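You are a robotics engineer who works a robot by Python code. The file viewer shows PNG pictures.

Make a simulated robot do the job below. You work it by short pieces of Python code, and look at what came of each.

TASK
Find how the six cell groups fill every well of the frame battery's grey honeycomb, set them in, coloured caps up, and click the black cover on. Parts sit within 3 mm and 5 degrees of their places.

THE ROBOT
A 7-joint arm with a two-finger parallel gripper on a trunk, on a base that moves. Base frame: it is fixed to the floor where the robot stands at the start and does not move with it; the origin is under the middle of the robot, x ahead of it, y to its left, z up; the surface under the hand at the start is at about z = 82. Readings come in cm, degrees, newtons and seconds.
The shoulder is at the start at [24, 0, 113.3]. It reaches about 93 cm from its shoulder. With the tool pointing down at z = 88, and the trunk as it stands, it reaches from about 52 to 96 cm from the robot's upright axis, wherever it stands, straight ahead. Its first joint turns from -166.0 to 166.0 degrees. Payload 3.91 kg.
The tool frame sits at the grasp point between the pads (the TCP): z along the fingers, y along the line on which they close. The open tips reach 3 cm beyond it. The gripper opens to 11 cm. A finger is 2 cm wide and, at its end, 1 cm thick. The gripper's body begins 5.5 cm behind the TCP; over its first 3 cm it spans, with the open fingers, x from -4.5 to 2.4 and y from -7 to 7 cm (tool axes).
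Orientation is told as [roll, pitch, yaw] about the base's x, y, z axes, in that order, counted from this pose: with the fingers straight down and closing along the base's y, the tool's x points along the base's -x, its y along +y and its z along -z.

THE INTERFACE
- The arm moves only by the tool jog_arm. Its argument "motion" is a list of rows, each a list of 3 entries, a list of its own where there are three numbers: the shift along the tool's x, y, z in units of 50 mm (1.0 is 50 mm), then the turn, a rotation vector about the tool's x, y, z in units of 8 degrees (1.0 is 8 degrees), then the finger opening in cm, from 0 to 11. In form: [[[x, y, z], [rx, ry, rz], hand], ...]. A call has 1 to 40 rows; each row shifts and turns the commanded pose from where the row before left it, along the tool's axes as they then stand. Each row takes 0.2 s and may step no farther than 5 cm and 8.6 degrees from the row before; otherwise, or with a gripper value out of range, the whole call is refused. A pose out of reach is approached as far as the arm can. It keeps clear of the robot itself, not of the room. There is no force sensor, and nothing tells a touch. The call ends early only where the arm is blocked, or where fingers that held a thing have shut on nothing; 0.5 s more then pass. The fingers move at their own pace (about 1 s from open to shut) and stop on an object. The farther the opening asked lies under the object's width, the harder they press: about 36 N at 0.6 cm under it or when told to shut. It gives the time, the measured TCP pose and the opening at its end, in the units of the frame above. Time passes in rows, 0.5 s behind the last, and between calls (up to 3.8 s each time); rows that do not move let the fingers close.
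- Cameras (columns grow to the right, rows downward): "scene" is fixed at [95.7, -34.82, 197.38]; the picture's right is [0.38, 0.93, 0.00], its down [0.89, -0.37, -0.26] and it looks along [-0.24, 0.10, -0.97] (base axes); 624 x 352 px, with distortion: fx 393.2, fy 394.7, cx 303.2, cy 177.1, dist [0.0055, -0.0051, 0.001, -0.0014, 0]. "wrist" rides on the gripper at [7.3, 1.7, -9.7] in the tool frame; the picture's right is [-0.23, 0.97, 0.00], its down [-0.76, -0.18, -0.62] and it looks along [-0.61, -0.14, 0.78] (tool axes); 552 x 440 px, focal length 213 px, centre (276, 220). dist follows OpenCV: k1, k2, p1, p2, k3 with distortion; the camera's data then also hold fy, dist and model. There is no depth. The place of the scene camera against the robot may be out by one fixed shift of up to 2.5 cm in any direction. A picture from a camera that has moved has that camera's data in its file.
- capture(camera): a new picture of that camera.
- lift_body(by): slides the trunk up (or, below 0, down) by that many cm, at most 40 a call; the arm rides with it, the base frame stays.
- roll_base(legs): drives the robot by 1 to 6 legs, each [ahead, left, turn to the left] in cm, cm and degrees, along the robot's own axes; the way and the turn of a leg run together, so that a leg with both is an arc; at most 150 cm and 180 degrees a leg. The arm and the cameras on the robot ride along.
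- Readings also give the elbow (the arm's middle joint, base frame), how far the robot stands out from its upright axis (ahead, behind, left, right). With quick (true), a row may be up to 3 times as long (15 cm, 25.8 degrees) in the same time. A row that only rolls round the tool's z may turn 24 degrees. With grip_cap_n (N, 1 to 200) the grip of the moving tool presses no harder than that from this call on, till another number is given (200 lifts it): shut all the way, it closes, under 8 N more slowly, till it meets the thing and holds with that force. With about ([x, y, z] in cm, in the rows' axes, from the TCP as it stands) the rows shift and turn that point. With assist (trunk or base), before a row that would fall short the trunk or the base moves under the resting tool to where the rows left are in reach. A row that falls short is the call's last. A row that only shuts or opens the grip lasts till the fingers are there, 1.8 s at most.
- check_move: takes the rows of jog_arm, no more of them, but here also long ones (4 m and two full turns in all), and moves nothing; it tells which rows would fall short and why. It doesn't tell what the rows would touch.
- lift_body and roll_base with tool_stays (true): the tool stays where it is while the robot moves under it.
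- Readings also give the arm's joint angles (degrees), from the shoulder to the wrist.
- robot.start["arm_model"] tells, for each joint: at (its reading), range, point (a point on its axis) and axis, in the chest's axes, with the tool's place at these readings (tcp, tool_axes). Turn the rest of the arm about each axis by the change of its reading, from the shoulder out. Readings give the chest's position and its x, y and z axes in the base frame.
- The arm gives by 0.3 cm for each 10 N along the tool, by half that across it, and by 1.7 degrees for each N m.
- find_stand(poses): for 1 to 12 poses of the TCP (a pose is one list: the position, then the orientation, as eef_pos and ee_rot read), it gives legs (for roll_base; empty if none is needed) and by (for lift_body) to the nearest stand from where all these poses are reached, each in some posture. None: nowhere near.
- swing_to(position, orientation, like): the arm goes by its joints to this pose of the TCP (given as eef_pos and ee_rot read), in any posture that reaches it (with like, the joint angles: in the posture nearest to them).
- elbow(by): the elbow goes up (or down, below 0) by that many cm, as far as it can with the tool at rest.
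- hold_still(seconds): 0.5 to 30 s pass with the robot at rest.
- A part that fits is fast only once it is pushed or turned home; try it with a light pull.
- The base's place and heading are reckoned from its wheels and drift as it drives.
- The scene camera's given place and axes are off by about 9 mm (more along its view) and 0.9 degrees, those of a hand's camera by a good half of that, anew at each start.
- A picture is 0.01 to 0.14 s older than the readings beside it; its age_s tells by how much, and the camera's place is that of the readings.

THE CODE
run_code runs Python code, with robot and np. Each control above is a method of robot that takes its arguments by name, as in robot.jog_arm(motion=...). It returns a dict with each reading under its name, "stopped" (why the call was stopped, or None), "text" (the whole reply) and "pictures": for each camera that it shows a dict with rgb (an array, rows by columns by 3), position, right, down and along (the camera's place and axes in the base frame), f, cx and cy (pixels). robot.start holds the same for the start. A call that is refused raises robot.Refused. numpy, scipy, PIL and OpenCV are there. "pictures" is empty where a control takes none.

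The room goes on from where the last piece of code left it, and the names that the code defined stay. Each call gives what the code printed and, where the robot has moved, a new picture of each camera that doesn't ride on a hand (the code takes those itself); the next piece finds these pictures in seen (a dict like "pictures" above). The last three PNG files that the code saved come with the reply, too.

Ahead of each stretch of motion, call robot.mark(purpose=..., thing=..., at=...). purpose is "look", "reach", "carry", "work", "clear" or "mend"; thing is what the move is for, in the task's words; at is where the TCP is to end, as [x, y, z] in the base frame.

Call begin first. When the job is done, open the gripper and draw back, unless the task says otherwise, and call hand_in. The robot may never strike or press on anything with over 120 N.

Request:
begin()

```text
The code runs in /workdir/runs/start0.
time_s: 0.0
eef_pos: [57.9, 24.4, 115.95]
ee_rot: [0.0, 0.0, 0.1]
finger_gap: 11.01
joint angles: [-93.5, 105.6, 65.2, 108.8, -113.7, -107.2, -22.4]
elbow: [25.2, 34.22, 124.44]
trunk travel left (down, up): [-64.8, 3.5]
robot x, y, heading: [0.08, -0.39, 0.1]
stands out: [62.5, 34.0, 41.5, 34.0]
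chest position: [14.01, 0.08, 113.32]
chest axes: [[1.0, 0.0, 0.0], [0.0, 1.0, 0.0], [0.0, 0.0, 1.0]]
at 0 s; pictures: scene
```

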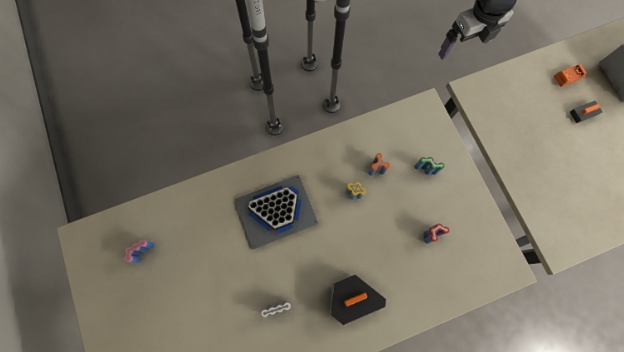

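```python
from PIL import Image
import cv2
print(robot.start.keys())
for k,v in robot.start.items():
    if k not in('pictures',): print(k,v)
for c,p in robot.start['pictures'].items():
    print(c,{k:v for k,v in p.items() if k!='rgb'})
s=robot.capture(camera='scene'); w=robot.capture(camera='wrist')
print(s.keys()); 
sp=s['pictures']['scene']; wp=w['pictures']['wrist']
print({k:v for k,v in wp.items() if k!='rgb'})
Image.fromarray(sp['rgb']).resize((1872,1056),Image.LANCZOS).save('s.png')
Image.fromarray(wp['rgb']).resize((1104,880),Image.LANCZOS).save('w.png')
```

```text
dict_keys(['stopped', 'text', 'time_s', 'eef_pos', 'ee_rot', 'finger_gap', 'joint angles', 'elbow', 'trunk travel left (down, up)', 'robot x, y, heading', 'stands out', 'chest position', 'chest axes', 'pictures', 'arm_model'])
stopped None
text time_s: 0.0
eef_pos: [57.9, 24.4, 115.95]
ee_rot: [0.0, 0.0, 0.1]
finger_gap: 11.01
joint angles: [-93.5, 105.6, 65.2, 108.8, -113.7, -107.2, -22.4]
elbow: [25.2, 34.22, 124.44]
trunk travel left (down, up): [-64.8, 3.5]
robot x, y, heading: [0.08, -0.39, 0.1]
stands out: [62.5, 34.0, 41.5, 34.0]
chest position: [14.01, 0.08, 113.32]
chest axes: [[1.0, 0.0, 0.0], [0.0, 1.0, 0.0], [0.0, 0.0, 1.0]]
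time_s 0.0
eef_pos [57.9, 24.4, 115.95]
ee_rot [0.0, 0.0, 0.1]
finger_gap 11.01
joint angles [-93.5, 105.6, 65.2, 108.8, -113.7, -107.2, -22.4]
elbow [25.2, 34.22, 124.44]
trunk travel left (down, up) [-64.8, 3.5]
robot x, y, heading [0.08, -0.39, 0.1]
stands out [62.5, 34.0, 41.5, 34.0]
chest position [14.01, 0.08, 113.32]
chest axes [[1.0, 0.0, 0.0], [0.0, 1.0, 0.0], [0.0, 0.0, 1.0]]
arm_model {'at': [-93.5, 105.56, 65.16, 108.82, -113.72, -107.18, -22.45], 'range': [[-164.0, 164.0], [-66.0, 124.0], [-147.0, 147.0], [2.0, 147.0], [-164.0, 164.0], [-115.0, 115.0], [-172.0, 172.0]], 'point': [[10.0, 0.0, 10.0], [10.0, 0.0, 0.0], [9.36, 10.38, 2.9], [11.1, 34.41, 11.09], [22.11, 33.37, 15.86], [43.73, 24.45, 23.12], [43.73, 24.45, 16.12]], 'axis': [[0.0, 0.0, -1.0], [0.9981, 0.0611, 0.0], [-0.0589, 0.9615, 0.2683], [0.4045, 0.2687, -0.8742], [0.8829, -0.3641, 0.2966], [-0.3812, -0.9245, -0.0003], [0.0013, -0.0002, -1.0]], 'slides': [False, False, False, False, False, False, False], 'tcp': [43.75, 24.45, 2.62], 'tool_axes': [[-1.0, -0.0007, -0.0013], [-0.0007, 1.0, -0.0002], [0.0013, -0.0002, -1.0]]}
scene {'position': array([ 95.7 , -34.82, 197.38]), 'right': array([0.3785, 0.9256, 0.    ]), 'down': array([ 0.8944, -0.3657, -0.2574]), 'along': array([-0.2382,  0.0974, -0.9663]), 'f': 393.2, 'cx': 303.2, 'cy': 177.1, 'fy': 394.7, 'dist': array([ 0.0055, -0.0051,  0.001 , -0.0014,  0.    ]), 'model': 'radial', 'age_s': 0.105}
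wrist {'position': array([ 50.5 ,  26.1 , 125.49]), 'right': array([0.228 , 0.9736, 0.0012]), 'down': array([ 0.7605, -0.1789,  0.6242]), 'along': array([ 0.608 , -0.1414, -0.7813]), 'f': 213.2, 'cx': 276.0, 'cy': 220.0, 'age_s': 0.053}
dict_keys(['stopped', 'text', 'taken', 'pictures'])
{'position': array([ 50.5 ,  26.1 , 125.49]), 'right': array([0.228 , 0.9736, 0.0012]), 'down': array([ 0.7605, -0.1789,  0.6242]), 'along': array([ 0.608 , -0.1414, -0.7813]), 'f': 213.2, 'cx': 276.0, 'cy': 220.0, 'age_s': 0.053}
at 0 s; pictures: s.png, w.png
```

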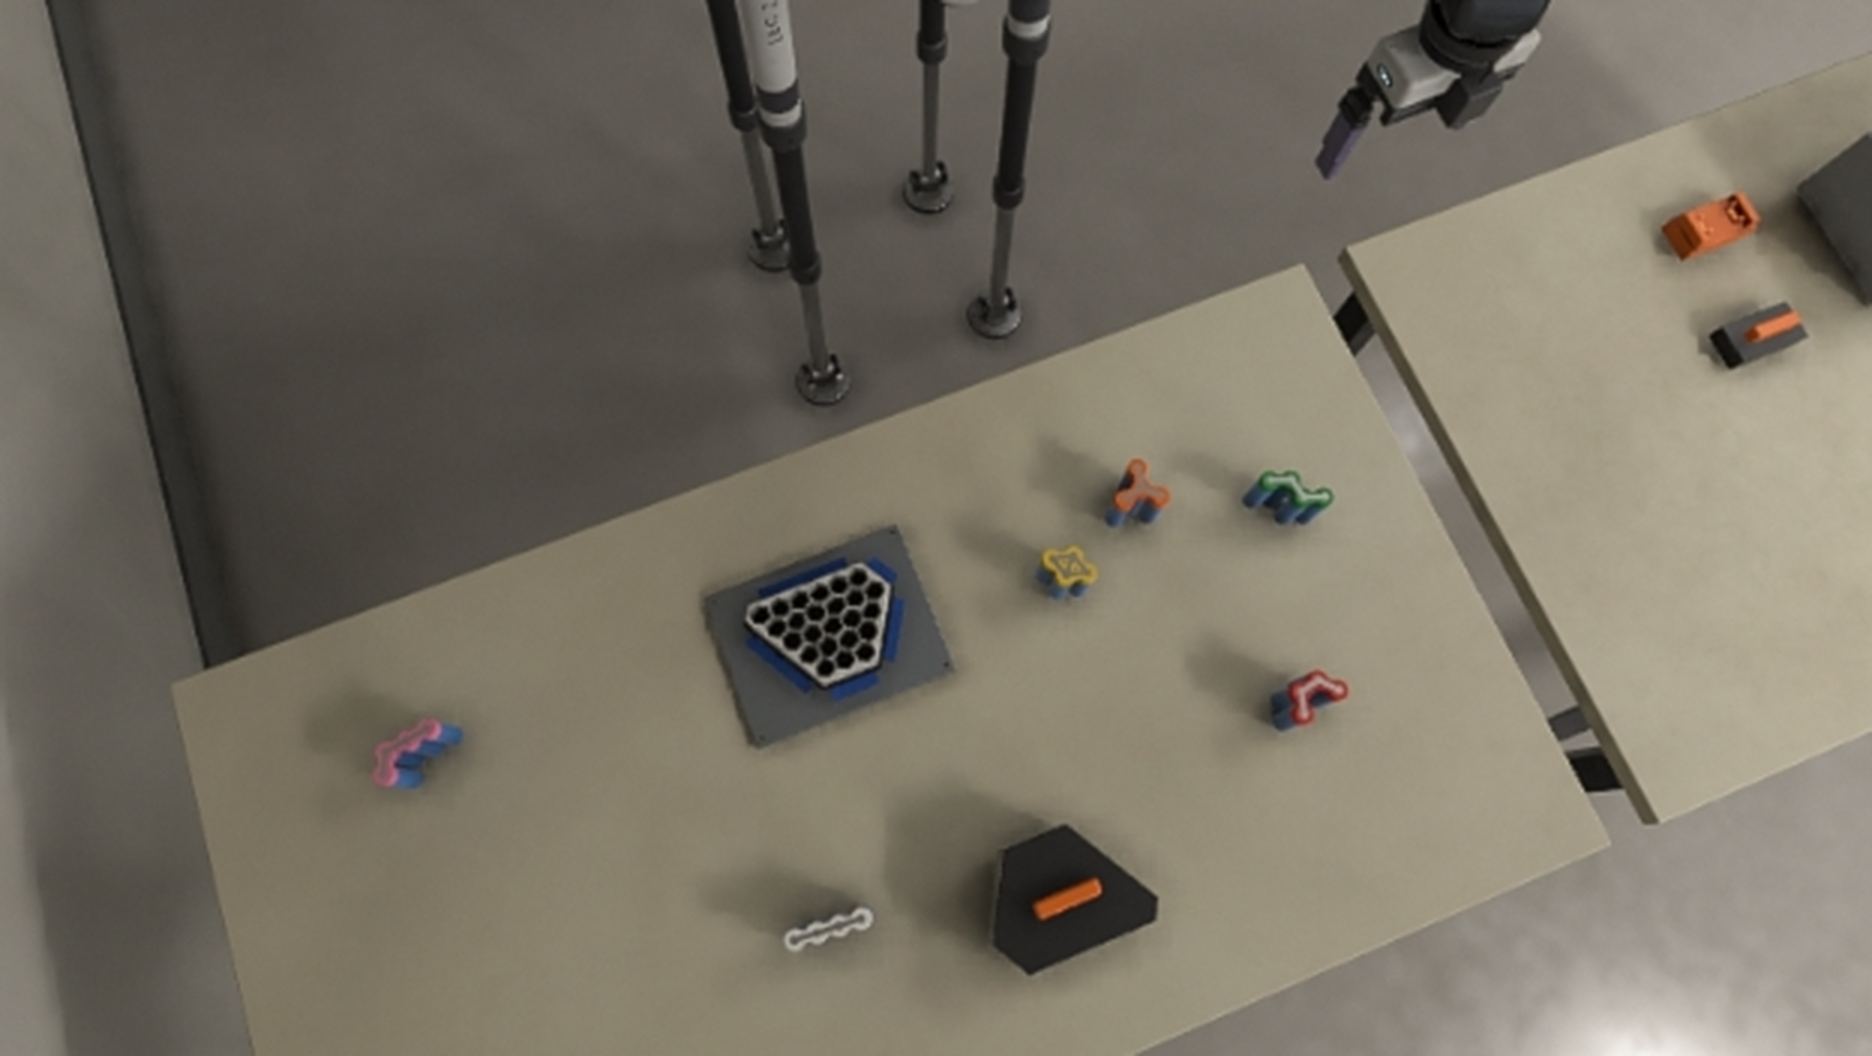

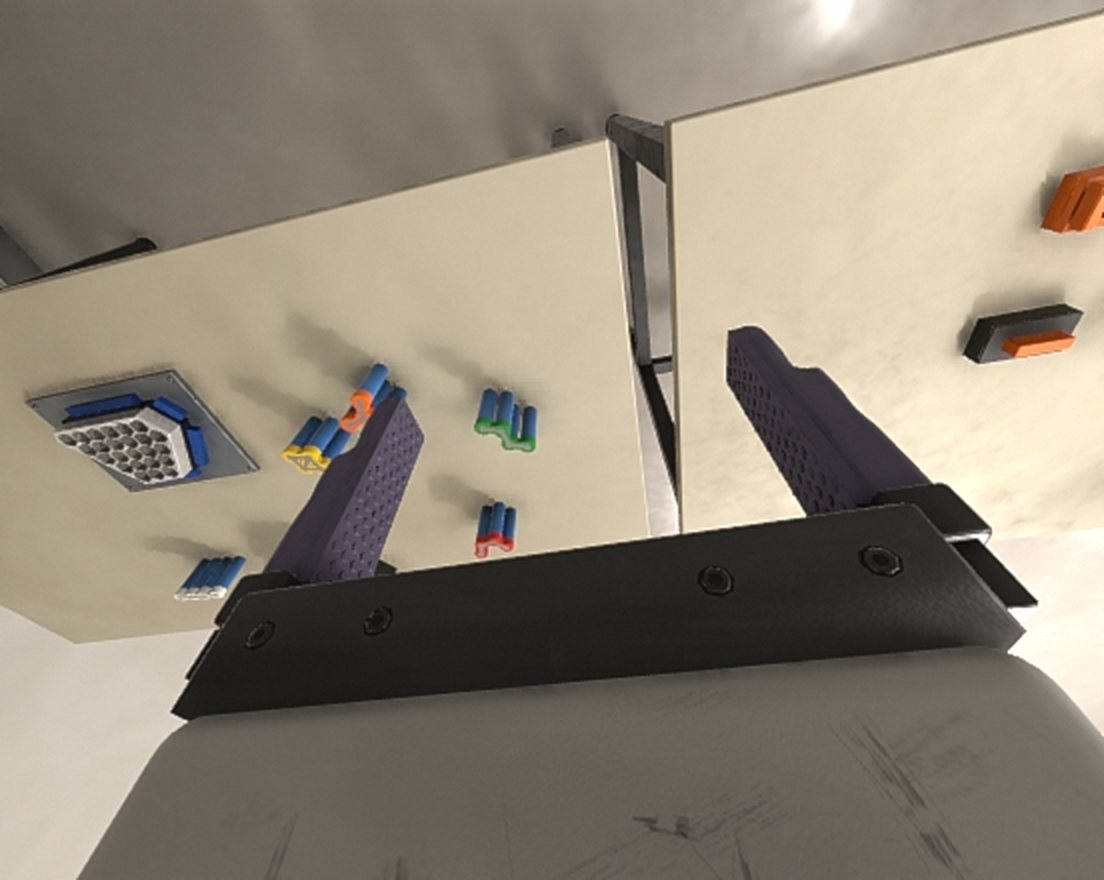

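```python
def grab(cam,n=6):
    ps=[robot.capture(camera=cam)['pictures'][cam] for _ in range(n)]
    p=dict(ps[-1]); p['rgb']=np.mean([q['rgb'].astype(float) for q in ps],0); return p
def proj(p,X):
    X=np.asarray(X,float); d=X-p['position']
    x=d@p['right']/(d@p['along']); y=d@p['down']/(d@p['along'])
    if 'dist' in p:
        k1,k2,p1,p2,k3=p['dist']; r2=x*x+y*y; k=1+k1*r2+k2*r2**2+k3*r2**3
        x,y=x*k+2*p1*x*y+p2*(r2+2*x*x), y*k+p1*(r2+2*y*y)+2*p2*x*y
    return np.stack([p['cx']+p['f']*x,p['cy']+p.get('fy',p['f'])*y],-1)
def ray(p,uv):
    uv=np.asarray(uv,float).reshape(-1,2)
    K=np.array([[p['f'],0,p['cx']],[0,p.get('fy',p['f']),p['cy']],[0,0,1]])
    n=cv2.undistortPoints(uv.reshape(-1,1,2),K,np.array(p.get('dist',np.zeros(5)),float)).reshape(-1,2)
    return n[:,:1]*p['right']+n[:,1:]*p['down']+p['along']
def back(p,uv,z):
    d=ray(p,uv); t=(z-p['position'][2])/d[:,2]; return p['position']+d*t[:,None]
def ortho(p,cx,cy,z,half=8,s=40):
    # image: up=+x, left=+y
    n=int(2*half*s); r,c=np.mgrid[0:n,0:n]
    X=np.stack([cx+half-(r+.5)/s, cy+half-(c+.5)/s, np.full(r.shape,z)],-1)
    uv=proj(p,X).astype(np.float32)
    return cv2.remap(p['rgb'].astype(np.float32),uv[...,0],uv[...,1],cv2.INTER_CUBIC).clip(0,255).astype(np.uint8)
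def crop(p,u,v,h,k):
    n=int(2*h*k); r,c=np.mgrid[0:n,0:n]
    return cv2.remap(p['rgb'].astype(np.float32),(u-h+(c+.5)/k).astype(np.float32),(v-h+(r+.5)/k).astype(np.float32),cv2.INTER_CUBIC).clip(0,255).astype(np.uint8)
def save(a,name): Image.fromarray(np.asarray(a).clip(0,255).astype(np.uint8)).save(name)
S0=grab('scene',12); W0=grab('wrist',8)
names=['pink','white','yellow','orange','green','red']
uv0={'pink':(136,250),'white':(276,309),'yellow':(356,188),'orange':(379,164),'green':(431,163),'red':(438,231)}
ims=[crop(S0,*uv0[n],22,10) for n in names]
save(np.vstack([np.hstack(ims[:3]),np.hstack(ims[3:])]),'a.png')
save(np.hstack([crop(S0,275,210,45,9),crop(S0,356,299,45,9)]),'b.png')
for n in names: print(n,back(S0,uv0[n],89))
print(back(S0,[(275,207),(356,299)],86))
save(crop(W0,140,230,140,5),'c.png')
```

```text
pink [[ 70.67631644 -73.549491    89.        ]]
white [[ 99.20985163 -43.92370564  89.        ]]
yellow [[ 77.58874519 -11.25472796  89.        ]]
orange [[73.64303738 -2.21664887 89.        ]]
green [[79.03921091 11.79315509 89.        ]]
red [[97.17813336  4.68459717 89.        ]]
[[ 73.37263662 -34.43920693  86.        ]
 [105.1318983  -23.21791199  86.        ]]
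at 0 s; pictures: a.png, b.png, c.png
```

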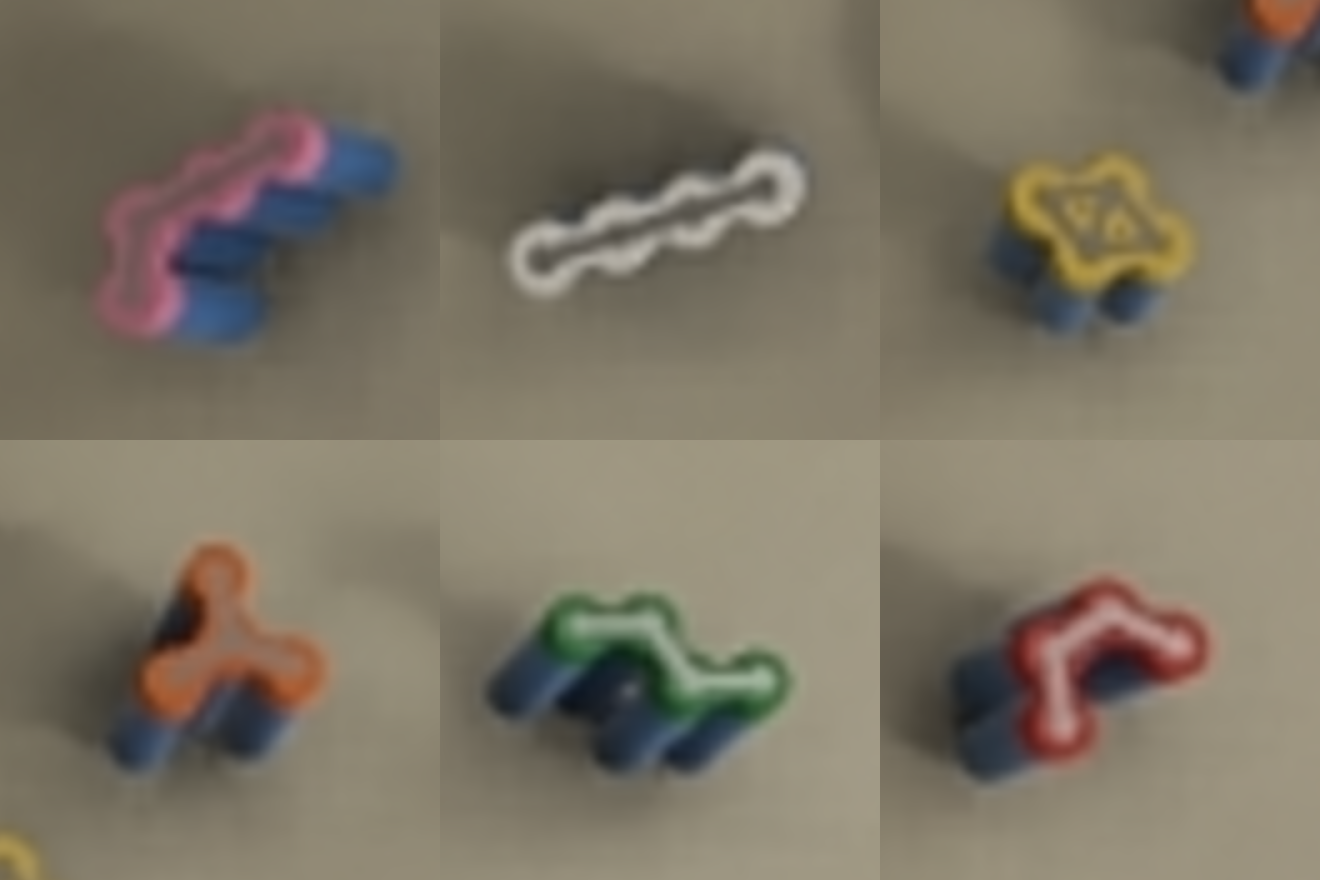

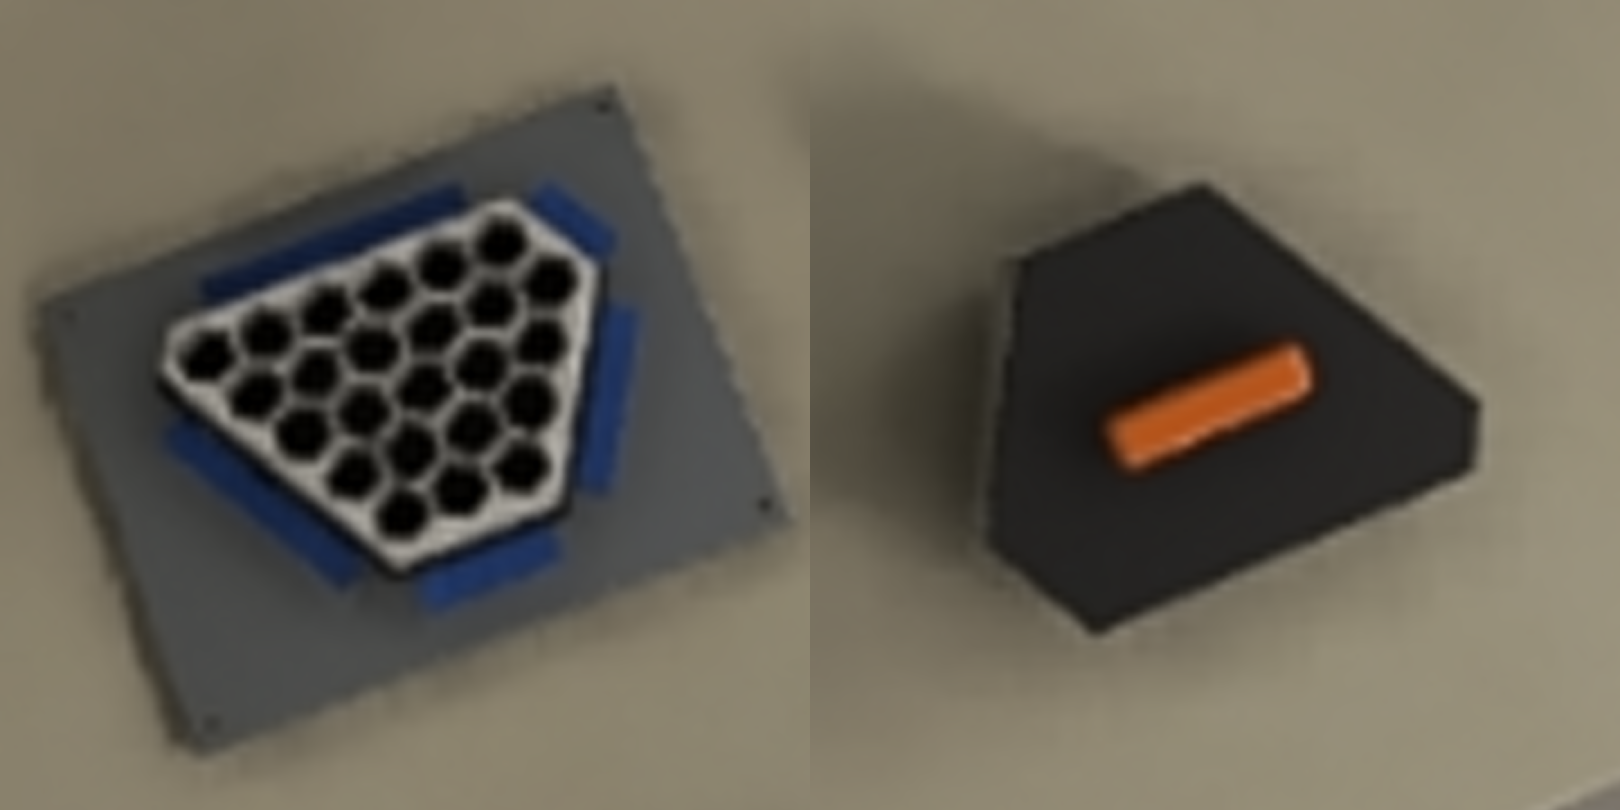

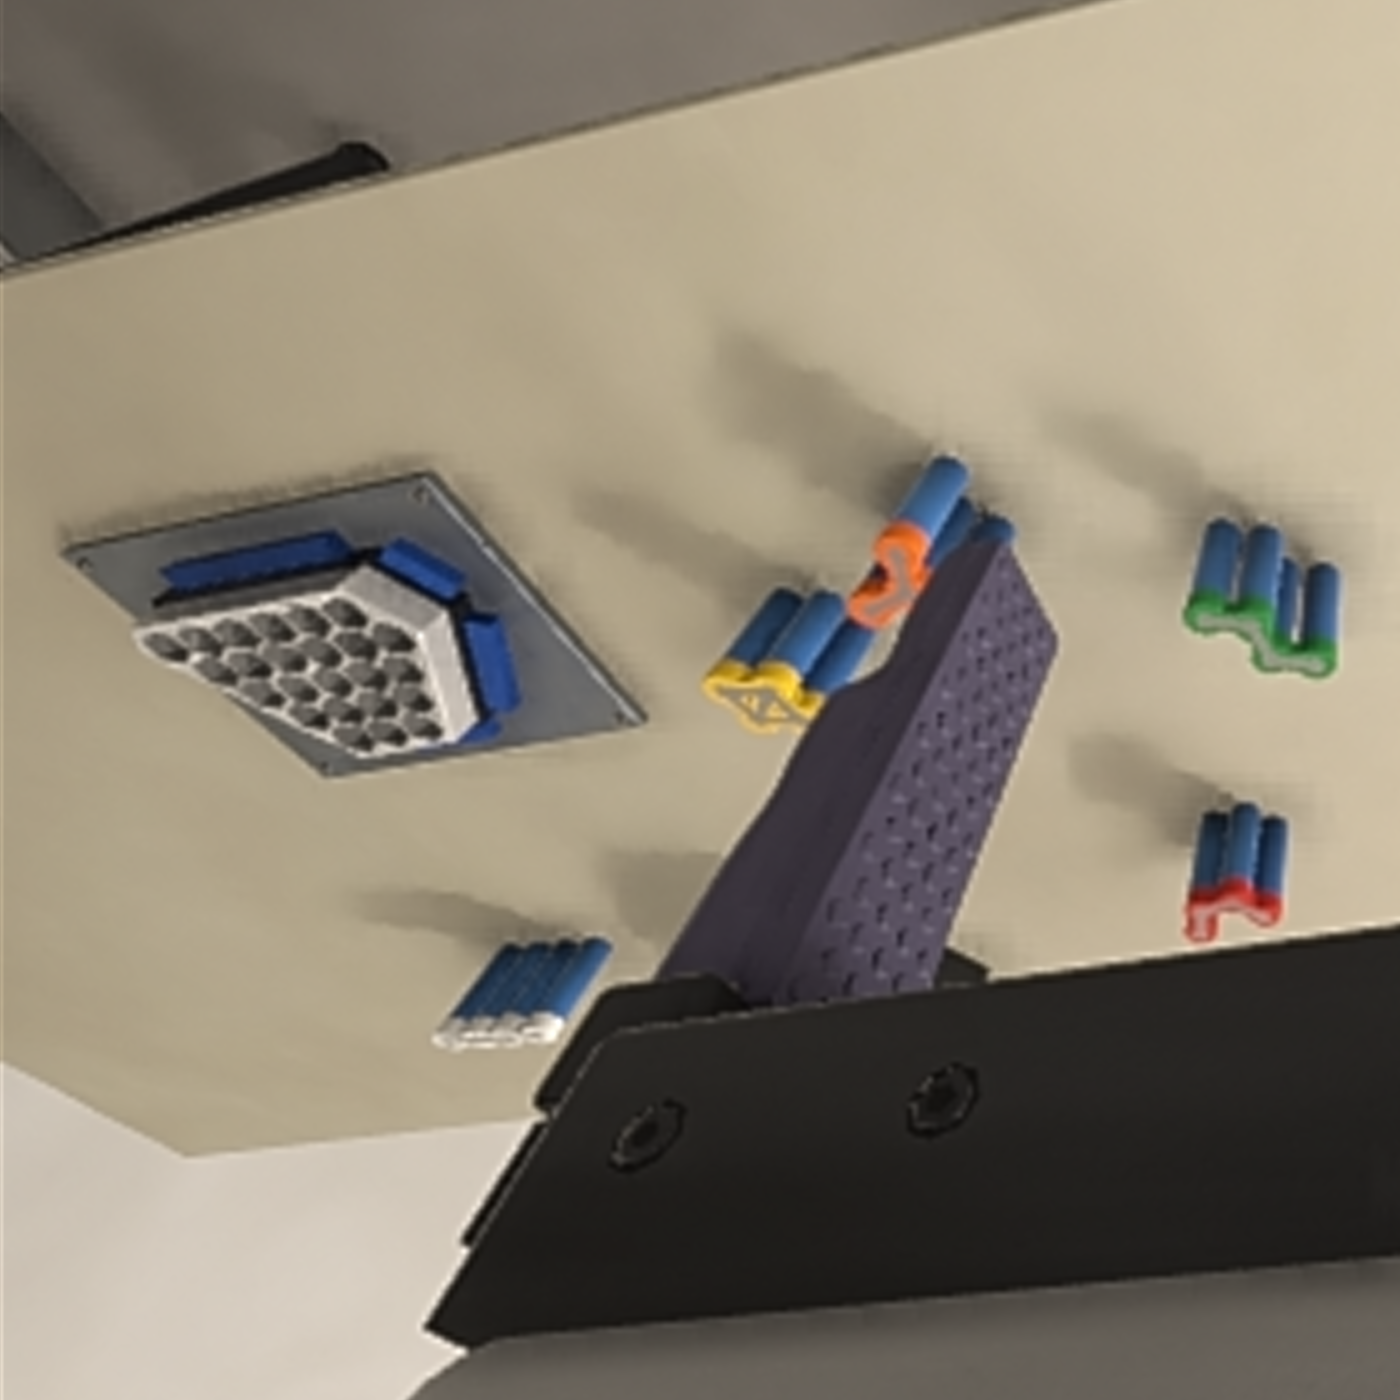

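```python
def uncrop(pts,u,v,h,k,ox=0,oy=0):
    pts=np.array(pts,float); return np.stack([u-h+(pts[:,0]-ox+.5)/k, v-h+(pts[:,1]-oy+.5)/k],-1)
capsS={'pink':uncrop([(290,146),(217,186),(142,226),(137,302)],136,250,22,10),
'white':uncrop([(546,260),(620,236),(694,211),(769,186)],276,309,22,10,440),
'yellow':uncrop([(1043,196),(1116,188),(1160,246),(1088,254)],356,188,22,10,880),
'orange':uncrop([(230,642),(217,576),(292,670),(174,683)],379,164,22,10,0,440),
'green':uncrop([(577,626),(647,626),(690,682),(760,682)],431,163,22,10,440,440),
'red':uncrop([(1063,724),(1048,652),(1108,612),(1176,645)],438,231,22,10,880,440)}
wellpx=[(207,357),(266,333),(325,310),(384,288),(443,266),(502,243),(257,397),(315,373),(373,350),(432,327),(490,304),(549,282),(303,435),(364,412),(423,388),(481,366),(540,343),(353,474),(412,450),(471,428),(530,404),(402,514),(461,490),(520,467)]
wells=[(i,j) for j,n in enumerate([6,6,5,4,3]) for i in range(n)]
wellS=uncrop(wellpx,275,210,45,9)
Wxy=back(S0,wellS,86)[:,:2]
A=np.array([[1,i,j] for i,j in wells]); co=np.linalg.lstsq(A,Wxy,rcond=None)[0]; print(co, np.abs(A@co-Wxy).max())
P0={}
for n in names:
    P0[n]=back(S0,capsS[n],88.7)[:,:2]; print(n,P0[n].round(2).tolist(),np.linalg.norm(np.diff(P0[n],axis=0),axis=1).round(2))
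def lat(ij): ij=np.array(ij,float); return np.stack([ij[...,1]*np.sqrt(3)/2, ij[...,0]+ij[...,1]/2],-1)
def R2(a): a=np.radians(a); return np.array([[np.cos(a),-np.sin(a)],[np.sin(a),np.cos(a)]])
def unlat(xy): j=xy[:,0]/(np.sqrt(3)/2); return np.stack([xy[:,1]-j/2,j],-1)
shape={};plc={}
for n in names:
    d=P0[n]-P0[n][0]; a=90-np.degrees(np.arctan2(d[1,1],d[1,0])); 
    ij=unlat(d@R2(a).T/2.08); shape[n]=np.round(ij).astype(int); print(n,shape[n].tolist(),np.abs(ij-shape[n]).max().round(2),-a)
    plc[n]={}
    for k in range(6):
        s=np.round(unlat(lat(shape[n])@R2(60*k).T)).astype(int)
        for w_ in wells:
            c=[tuple(int(t) for t in x+w_) for x in s]
            if all(x in wells for x in c): plc[n].setdefault(frozenset(c),[]).append((k,c))
sols=[]
def rec(i,used,cur):
    if i==6: sols.append(dict(cur)); return
    for f in plc[names[i]]:
        if not f&used: cur[names[i]]=f; rec(i+1,used|f,cur)
rec(0,frozenset(),{})
print(len(sols))
for s in sols:
    for j,n in enumerate([6,6,5,4,3]):
        print(' '*j+' '.join([k for k in s if (i,j) in s[k]][0][0].upper() for i in range(n)))
    print()
```

```text
[[ 7.03635601e+01 -4.00229134e+01]
 [ 2.06061042e-02  2.00694735e+00]
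 [ 1.75787099e+00  9.83006323e-01]] 0.05658378183180446
pink [[69.43, -71.34], [69.71, -73.47], [69.98, -75.65], [71.88, -76.32]] [2.15 2.19 2.02]
white [[99.03, -47.06], [99.21, -45.05], [99.37, -43.04], [99.54, -40.99]] [2.01 2.02 2.06]
yellow [[76.31, -12.4], [76.88, -10.38], [78.89, -9.92], [78.33, -11.9]] [2.1  2.06 2.06]
orange [[73.22, -1.62], [71.27, -1.12], [74.66, -0.32], [73.72, -3.64]] [2.01 3.48 3.45]
green [[77.19, 10.17], [77.95, 12.05], [79.93, 12.43], [80.69, 14.3]] [2.03 2.01 2.02]
red [[98.37, 3.05], [96.46, 3.57], [96.11, 5.61], [97.63, 6.94]] [1.98 2.07 2.02]
pink [[0, 0], [1, 0], [2, 0], [3, -1]] 0.08 -172.39961009623346
white [[0, 0], [1, 0], [2, 0], [3, 0]] 0.06 -5.1778345961824215
yellow [[0, 0], [1, 0], [1, 1], [0, 1]] 0.02 -15.844684405329488
orange [[0, 0], [1, 0], [-1, 1], [0, -1]] 0.1 75.64742148883653
green [[0, 0], [1, 0], [1, 1], [2, 1]] 0.06 -22.203233706589373
red [[0, 0], [1, 0], [1, 1], [0, 2]] 0.15 74.83723821430735
1
P P G G R R
 W P O G G R
  W P O O R
   W O Y Y
    W Y Y
at 0 s; pictures: none, as the robot has not moved
```

```python
sol=sols[0]
def fit2(a,b):
    a=np.array(a);b=np.array(b);ac=a-a.mean(0);bc=b-b.mean(0)
    th=np.degrees(np.arctan2((ac[:,0]*bc[:,1]-ac[:,1]*bc[:,0]).sum(),(ac*bc).sum()))
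    return th,b.mean(0)-R2(th)@a.mean(0)
for n in names:
    for k,c in plc[n][sol[n]]:
        T=np.array([[1,i,j] for i,j in c])@co
        print(n,c,round(fit2(P0[n],T)[0],1))
print('table',back(S0,[(58,228),(434,88),(536,281)],82).round(1))
print('legs',back(S0,[(275,127),(332,104),(309,63),(257,82)],0).round(1))
for i in range(3):
    p=robot.capture(camera='wrist'); print(p['text'],p['pictures']['wrist']['position'])
poses=[[73,-34,91,0,0,0],[73,-34,102,0,0,0],[70,-74,90,0,0,0],[99,-44,90,0,0,90],[105,-23,90,0,0,90],[105,-23,102,0,0,90],[97,5,90,0,0,0],[79,12,90,0,0,0],[73,-2,90,0,0,0]]
print(robot.find_stand(poses=poses))
```

```text
pink [(1, 2), (1, 1), (1, 0), (0, 0)] -68.2
white [(0, 4), (0, 3), (0, 2), (0, 1)] 124.0
white [(0, 1), (0, 2), (0, 3), (0, 4)] -56.0
yellow [(1, 4), (2, 3), (3, 3), (2, 4)] 75.7
yellow [(3, 3), (2, 4), (1, 4), (2, 3)] -104.3
orange [(2, 2), (3, 2), (1, 3), (2, 1)] -74.6
orange [(2, 2), (2, 1), (3, 2), (1, 3)] 45.4
orange [(2, 2), (1, 3), (2, 1), (3, 2)] 165.4
green [(2, 0), (3, 0), (3, 1), (4, 1)] 20.2
green [(4, 1), (3, 1), (3, 0), (2, 0)] -159.8
red [(4, 0), (5, 0), (5, 1), (4, 2)] -72.0
table [[ 54.3 -95.3  82. ]
 [ 55.8  27.2  82. ]
 [120.4  26.5  82. ]]
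legs [[ 15.6 -18.4   0. ]
 [ 14.9  15.3   0. ]
 [-13.   13.2   0. ]
 [-13.  -18.    0. ]]
taken [ 50.5   26.1  125.49]
taken [ 50.5   26.1  125.49]
taken [ 50.5   26.1  125.49]
{'stopped': None, 'text': 'legs: [[22.5, -22.5, 0.0]]\nby: 0.0', 'legs': [[22.5, -22.5, 0.0]], 'by': 0.0, 'pictures': {}}
at 0 s; pictures: scene
```

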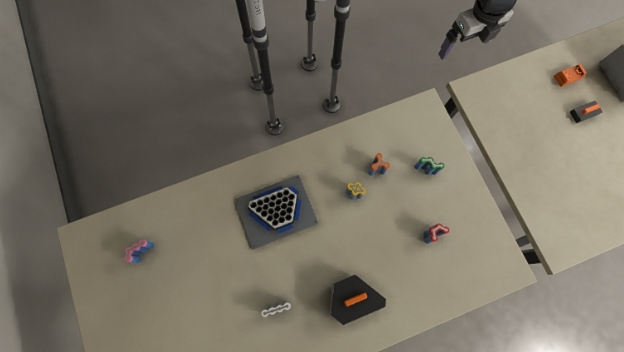

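```python
from scipy.spatial.transform import Rotation as Rot
from scipy.optimize import least_squares
print('edge wrist',back(W0,[(0,146),(150,108),(304,70)],82).round(1))
print('green wrist',back(W0,uncrop([(1205,620),(1250,625),(1272,660),(1317,660)],140,230,140,5),88.7).round(2))
am=robot.start['arm_model']; Q0=np.array(am['at']); QR=np.array(am['range'])
def fk(q,full=False):
    R=np.eye(3);t=np.zeros(3);pts=[]
    for i in range(7):
        a=np.array(am['axis'][i]);a=a/np.linalg.norm(a);p=np.array(am['point'][i]); pts.append(R@p+t)
        Ri=Rot.from_rotvec(a*np.radians(q[i]-Q0[i])).as_matrix()
        t=t+R@(p-Ri@p);R=R@Ri
    out=(R@np.array(am['tcp'])+t, R@np.array(am['tool_axes']).T)
    return out+(np.array(pts),) if full else out
RD=np.diag([-1.,1,-1])
def Rof(rpy): return Rot.from_euler('xyz',rpy,degrees=True).as_matrix()@RD
def ik(p,R,q0):
    def f(q):
        a,b=fk(q); return np.r_[a-p,30*Rot.from_matrix(b@R.T).as_rotvec(),0.001*(q-q0)]
    r=least_squares(f,np.clip(q0,QR[:,0]+.01,QR[:,1]-.01),bounds=(QR[:,0],QR[:,1])); return r.x,np.linalg.norm(r.fun[:6])
for base in [(16,-18),(18,-20)]:
    ch=np.array([14+base[0],base[1],113.32]); print(base)
    for ps in poses:
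        q,e=ik(np.array(ps[:3])-ch,Rof([0,0,0]),Q0); print(ps[:3],q.round(0),round(e,2),'elbow',(fk(q,True)[2][3]+ch).round(0))
```

```text
edge wrist [[ 52.6 -32.2  82. ]
 [ 53.4   1.7  82. ]
 [ 54.2  30.1  82. ]]
green wrist [[75.82 12.47 88.7 ]
 [76.52 14.29 88.7 ]
 [78.62 14.65 88.7 ]
 [79.08 16.6  88.7 ]]
(16, -18)
[73, -34, 91] [-39.  86.  91. 130. -86. -92. -91.] 0.0 elbow [ 70.   2. 110.]
[73, -34, 102] [ -41.  107.   82.  128. -108.  -85.  -88.] 0.0 elbow [ 68.   2. 125.]
[70, -74, 90] [ 28.  87.  90.  68. -87. -89. -96.] 0.0 elbow [ 70. -38. 111.]
[99, -44, 90] [ -9.  87.  90.  65. -87. -89. -56.] 0.0 elbow [ 76. -16. 112.]
[105, -23, 90] [-27.  87.  90.  62. -88. -88. -36.] 0.0 elbow [ 74.  -5. 112.]
[105, -23, 102] [-26.  97.  86.  60. -94. -97. -35.] 0.0 elbow [ 74.  -6. 118.]
[97, 5, 90] [-59.  87.  91.  75. -88. -89. -15.] 0.0 elbow [ 61.  11. 112.]
[79, 12, 90] [-90.  87.  92. 105. -87. -89. -15.] 0.0 elbow [ 43.  18. 112.]
[73, -2, 90] [-91.  87.  93. 130. -85. -90. -39.] 0.0 elbow [ 43.  18. 111.]
(18, -20)
[73, -34, 91] [-43.  85.  91. 135. -86. -92. -92.] 0.0 elbow [ 71.   2. 110.]
[73, -34, 102] [ -45.  109.   81.  133. -110.  -83.  -88.] 0.0 elbow [ 68.   2. 125.]
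[70, -74, 90] [  24.   86.   90.   77.  -87.  -89. -101.] 0.0 elbow [ 73. -38. 111.]
[99, -44, 90] [-14.  87.  90.  73. -87. -89. -60.] 0.0 elbow [ 78. -15. 111.]
[105, -23, 90] [-32.  87.  90.  70. -88. -89. -38.] 0.0 elbow [ 74.  -4. 112.]
[105, -23, 102] [-31.  97.  86.  68. -95. -96. -37.] 0.0 elbow [ 74.  -4. 118.]
[97, 5, 90] [-63.  87.  91.  78. -88. -89. -14.] 0.0 elbow [ 61.  11. 112.]
[79, 12, 90] [-94.  87.  92. 106. -87. -89. -12.] 0.0 elbow [ 43.  16. 112.]
[73, -2, 90] [-96.  87.  94. 132. -85. -89. -36.] 0.0 elbow [ 42.  16. 111.]
at 0 s; pictures: none, as the robot has not moved
```

```python
robot.mark(purpose='reach',thing='orange cell group',at=[72.9,7.4,116])
r=robot.roll_base(legs=[[15,-17,0]]); print(r['text'])
last=r
V={}
def snap(name,n=5):
    p=grab('wrist',n); p['eef']=np.array(last['eef_pos']); p['rot']=np.array(last['ee_rot']); p['gap']=last['finger_gap']; p['q']=np.array(last['joint angles']); p['chest']=np.array(last['chest position']); p['chax']=np.array(last['chest axes'])
    if 'CP' in globals(): p['CP']=CP.copy(); p['CR']=CR.copy()
    V[name]=p; return p
p=snap('v0'); print({k:v for k,v in p.items() if k!='rgb'})
def big(p,k=3): return cv2.resize(p['rgb'].astype(np.float32),None,fx=k,fy=k,interpolation=cv2.INTER_CUBIC)
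save(big(p),'w.png')
```

```text
time_s: 2.2
eef_pos: [72.45, 7.24, 115.91]
ee_rot: [0.0, 0.0, 0.1]
finger_gap: 11.01
joint angles: [-93.5, 105.6, 65.2, 108.8, -113.7, -107.2, -22.4]
elbow: [39.87, 17.27, 124.46]
trunk travel left (down, up): [-64.8, 3.5]
robot x, y, heading: [14.56, -17.29, -0.2]
stands out: [62.5, 34.0, 41.5, 34.0]
chest position: [28.65, -17.25, 113.36]
chest axes: [[1.0, -0.0004, -0.0002], [0.0004, 1.0, 0.0002], [0.0002, -0.0002, 1.0]]
{'position': array([ 65.21,   8.85, 125.59]), 'right': array([0.2269, 0.9739, 0.0016]), 'down': array([ 0.7604, -0.1781,  0.6245]), 'along': array([ 0.6085, -0.1406, -0.781 ]), 'f': 213.2, 'cx': 276.0, 'cy': 220.0, 'age_s': 0.026, 'eef': array([ 72.45,   7.24, 115.91]), 'rot': array([0. , 0. , 0.1]), 'gap': 11.01, 'q': array([ -93.5,  105.6,   65.2,  108.8, -113.7, -107.2,  -22.4]), 'chest': array([ 28.65, -17.25, 113.36]), 'chax': array([[ 1.e+00, -4.e-04, -2.e-04],
       [ 4.e-04,  1.e+00,  2.e-04],
       [ 2.e-04, -2.e-04,  1.e+00]])}
at 2 s; pictures: scene, w.png
```

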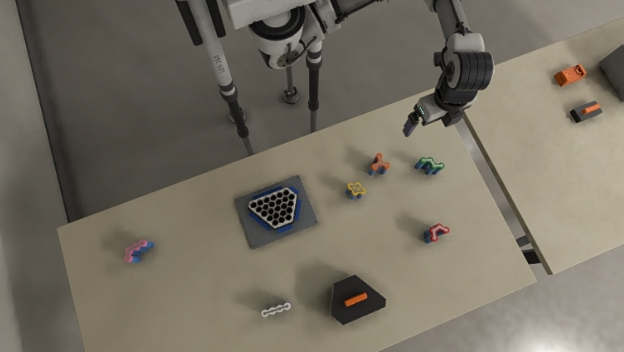

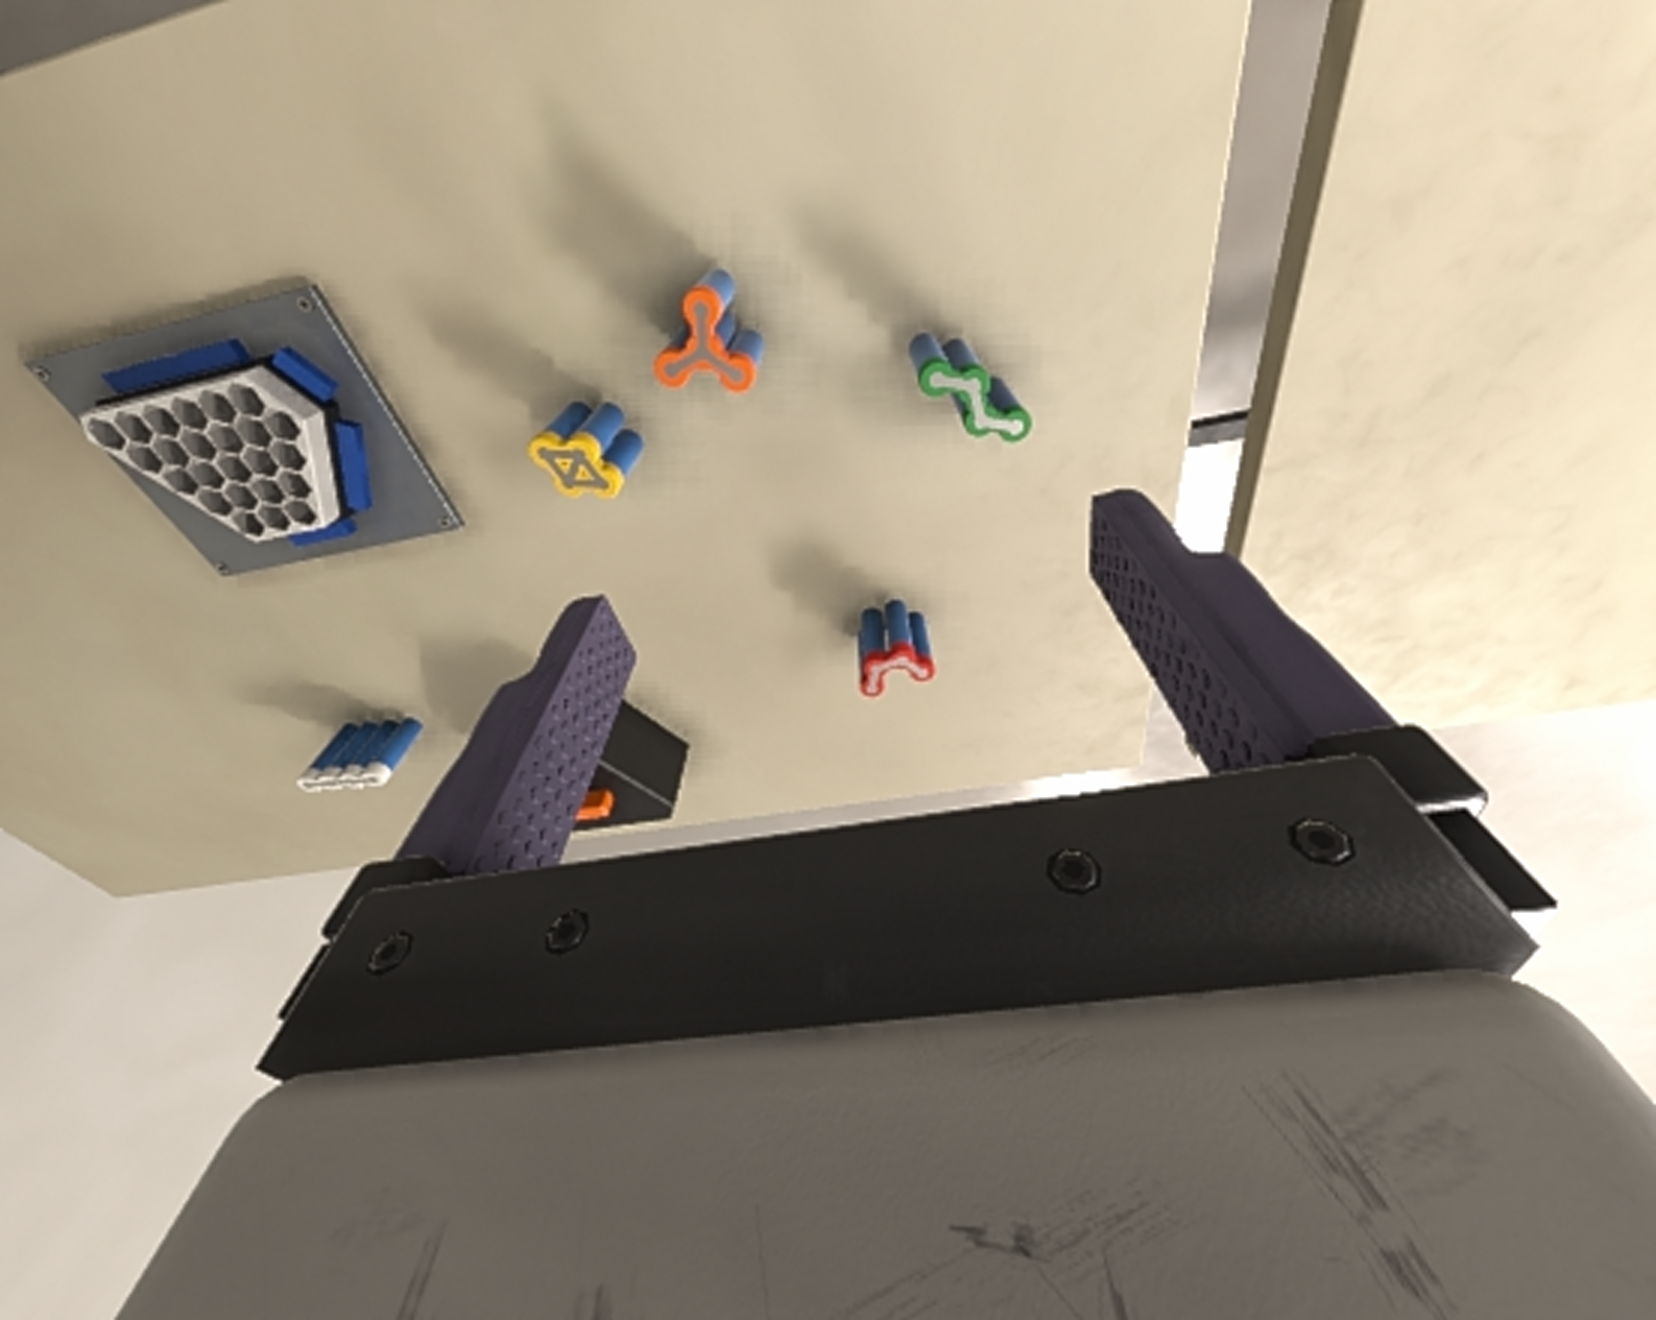

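```python
p=V['v0']
def camR(p): return np.stack([p['right'],p['down'],p['along']],1)
Rtc0=Rot.from_matrix([Rof(p['rot']).T@camR(p), np.array(am['tool_axes'])@camR(W0)]).mean().as_matrix(); ttc0=np.array([7.3,1.7,-9.7])
def mkcam(P,R,Rtc,ttc,rgb=None,f=213.2):
    M=R@Rtc; return dict(position=P+R@ttc,right=M[:,0],down=M[:,1],along=M[:,2],f=f,cx=275.5,cy=219.5,rgb=rgb)
tc=mkcam(np.zeros(3),np.eye(3),Rtc0,ttc0,p['rgb'])
tips=(np.array([(603,596),(635,655),(1092,497),(1091,570)])+.5)/3-.5
d=ray(tc,tips); ys=np.array([-5.5,-5.5,5.5,5.5]); print(tc['position']+d*((ys-1.7)/d[:,1])[:,None])
o=(np.array([(703,352),(702,306),(736,375),(672,371)])+.5)/3-.5
for z in (88,88.7,89.4):
    X=back(p,o,z); print(z,X.mean(0).round(2),np.linalg.norm(X[1:]-X[0],axis=1).round(2),fit2(P0['orange'],X[:,:2])[0])
save(np.hstack([crop(p,195,225,45,9),crop(p,390,190,45,9)]),'a.png')
```

```text
[[ 0.31242901 -5.5         3.35292418]
 [-1.56169535 -5.5         3.36399261]
 [ 0.99212171  5.5         1.94596228]
 [-0.65044697  5.5         1.89593463]]
88 [72.02  0.32 88.  ] [2.22 2.05 2.07] -1.351804762471954
88.7 [71.89  0.48 88.7 ] [2.18 2.02 2.03] -1.3518047624719236
89.4 [71.76  0.64 89.4 ] [2.14 1.98 1.99] -1.3518047624719425
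at 2 s; pictures: a.png
```

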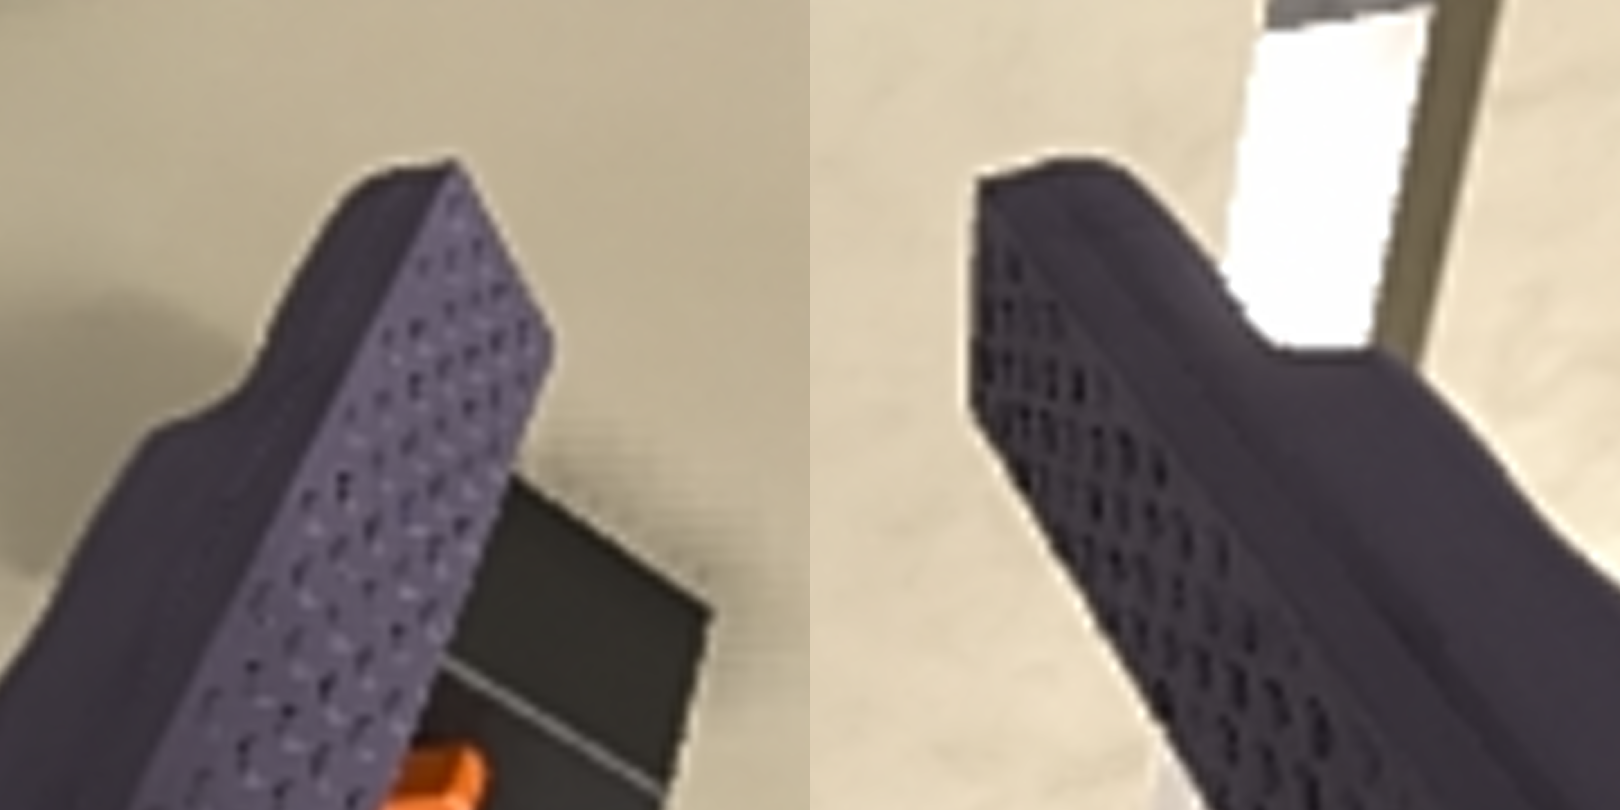

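```python
CP=np.array([72.46,7.2,115.92]); CR=np.array(am['tool_axes']).T; CR=Rot.from_matrix(CR).as_matrix(); CG=11.0
CR=Rot.from_euler('z',0.02,degrees=True).as_matrix()@CR
CE=Rot.from_matrix(CR@RD).as_euler('xyz',degrees=True)
def plan(wps,v=4.0,w=7.5,rnd=3.0,ramp=2.0):
    """wps: list of (pos, rpy, gap); rounded corners, eased speed. returns dense states"""
    S=np.array([np.r_[CP,CE,CG]]+[np.r_[a,b,c] for a,b,c in wps],float)
    L=np.linalg.norm(np.diff(S[:,:3],axis=0),axis=1)+1e-9
    D=[S[0]]
    for i in range(1,len(S)-1):
        a=S[i]+(S[i-1]-S[i])*min(.5,rnd/L[i-1]); b=S[i]+(S[i+1]-S[i])*min(.5,rnd/L[i])
        for t in np.linspace(0,1,12): D.append((1-t)**2*a+2*t*(1-t)*S[i]+t*t*b)
    D.append(S[-1]); D=np.array(D); d=np.diff(D,axis=0)
    c=np.r_[0,np.cumsum(np.maximum(np.linalg.norm(d[:,:3],axis=1)/v,np.linalg.norm(d[:,3:6],axis=1)/w)+1e-9)]
    n=1
    while True:
        k=np.arange(n); sp=np.minimum(1,np.minimum(k+1,n-k)/(ramp+1))
        if sp.sum()>=c[-1]: break
        n+=1
    s=np.cumsum(sp)/sp.sum()*c[-1]
    return np.stack([np.interp(s,c,D[:,j]) for j in range(7)],1)
def rows_of(st):
    P,R=CP,CR; rows=[]
    for s in st:
        Rn=Rof(s[3:6]); rows.append([(R.T@(s[:3]-P)/5).tolist(),(Rot.from_matrix(R.T@Rn).as_rotvec(degrees=True)/8).tolist(),float(np.clip(s[6],0,11))]); P,R=s[:3],Rn
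    return rows
LOG=[]
def run(st,**kw):
    global CP,CR,CE,CG,last
    r=robot.jog_arm(motion=rows_of(st),**kw); last=r
    CP=st[-1][:3].copy(); CE=st[-1][3:6].copy(); CR=Rof(CE); CG=float(st[-1][6])
    LOG.append((CP.copy(),CE.copy(),{k:v for k,v in r.items() if k!='pictures'}))
    print('stopped',r['stopped'],'t',r['time_s'],'pos',r['eef_pos'],'err',(r['eef_pos']-CP).round(2),'rot',r['ee_rot'],'cmd',CE.round(1),'gap',r['finger_gap'],'\n q',r['joint angles'],'chest',r['chest position'],'elbow',r['elbow'])
    return r
def go(wps,v=4.0,w=7.5,rnd=3.0,**kw): return run(plan(wps,v,w,rnd),**kw)
def grip(g,n=1,**kw): return run(np.array([np.r_[CP,CE,g]]*n),**kw)
st=plan([([72.85,0.2,96.5],[0,0,-15.7],7.6)]); print(len(st),robot.check_move(motion=rows_of(st))['text'])
robot.mark(purpose='reach',thing='orange cell group',at=[72.85,0.2,96.5])
r=run(st); print(r['text'])
p=snap('v1'); save(big(p),'w.png')
```

```text
8 every row is in reach
stopped None t 4.6 pos [72.85, 0.08, 96.48] err [ 0.   -0.12 -0.02] rot [0.1, 0.1, -15.9] cmd [  0.    0.  -15.7] gap 7.53 
 q [-90.6, 93.6, 85.6, 127.0, -95.4, -91.4, -20.8] chest [28.66, -17.26, 113.34] elbow [42.17, 18.66, 115.6]
time_s: 4.6
eef_pos: [72.85, 0.08, 96.48]
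ee_rot: [0.1, 0.1, -15.9]
finger_gap: 7.53
joint angles: [-90.6, 93.6, 85.6, 127.0, -95.4, -91.4, -20.8]
elbow: [42.17, 18.66, 115.6]
joints allow a turn about the tool's z of: [190.0, -150.0]
trunk travel left (down, up): [-64.8, 3.5]
robot x, y, heading: [14.59, -17.33, -0.2]
stands out: [63.2, 34.0, 42.8, 34.0]
chest position: [28.66, -17.26, 113.34]
chest axes: [[1.0, -0.0003, 0.0], [0.0003, 1.0, 0.0], [0.0, 0.0, 1.0]]
at 5 s; pictures: scene, w.png
```

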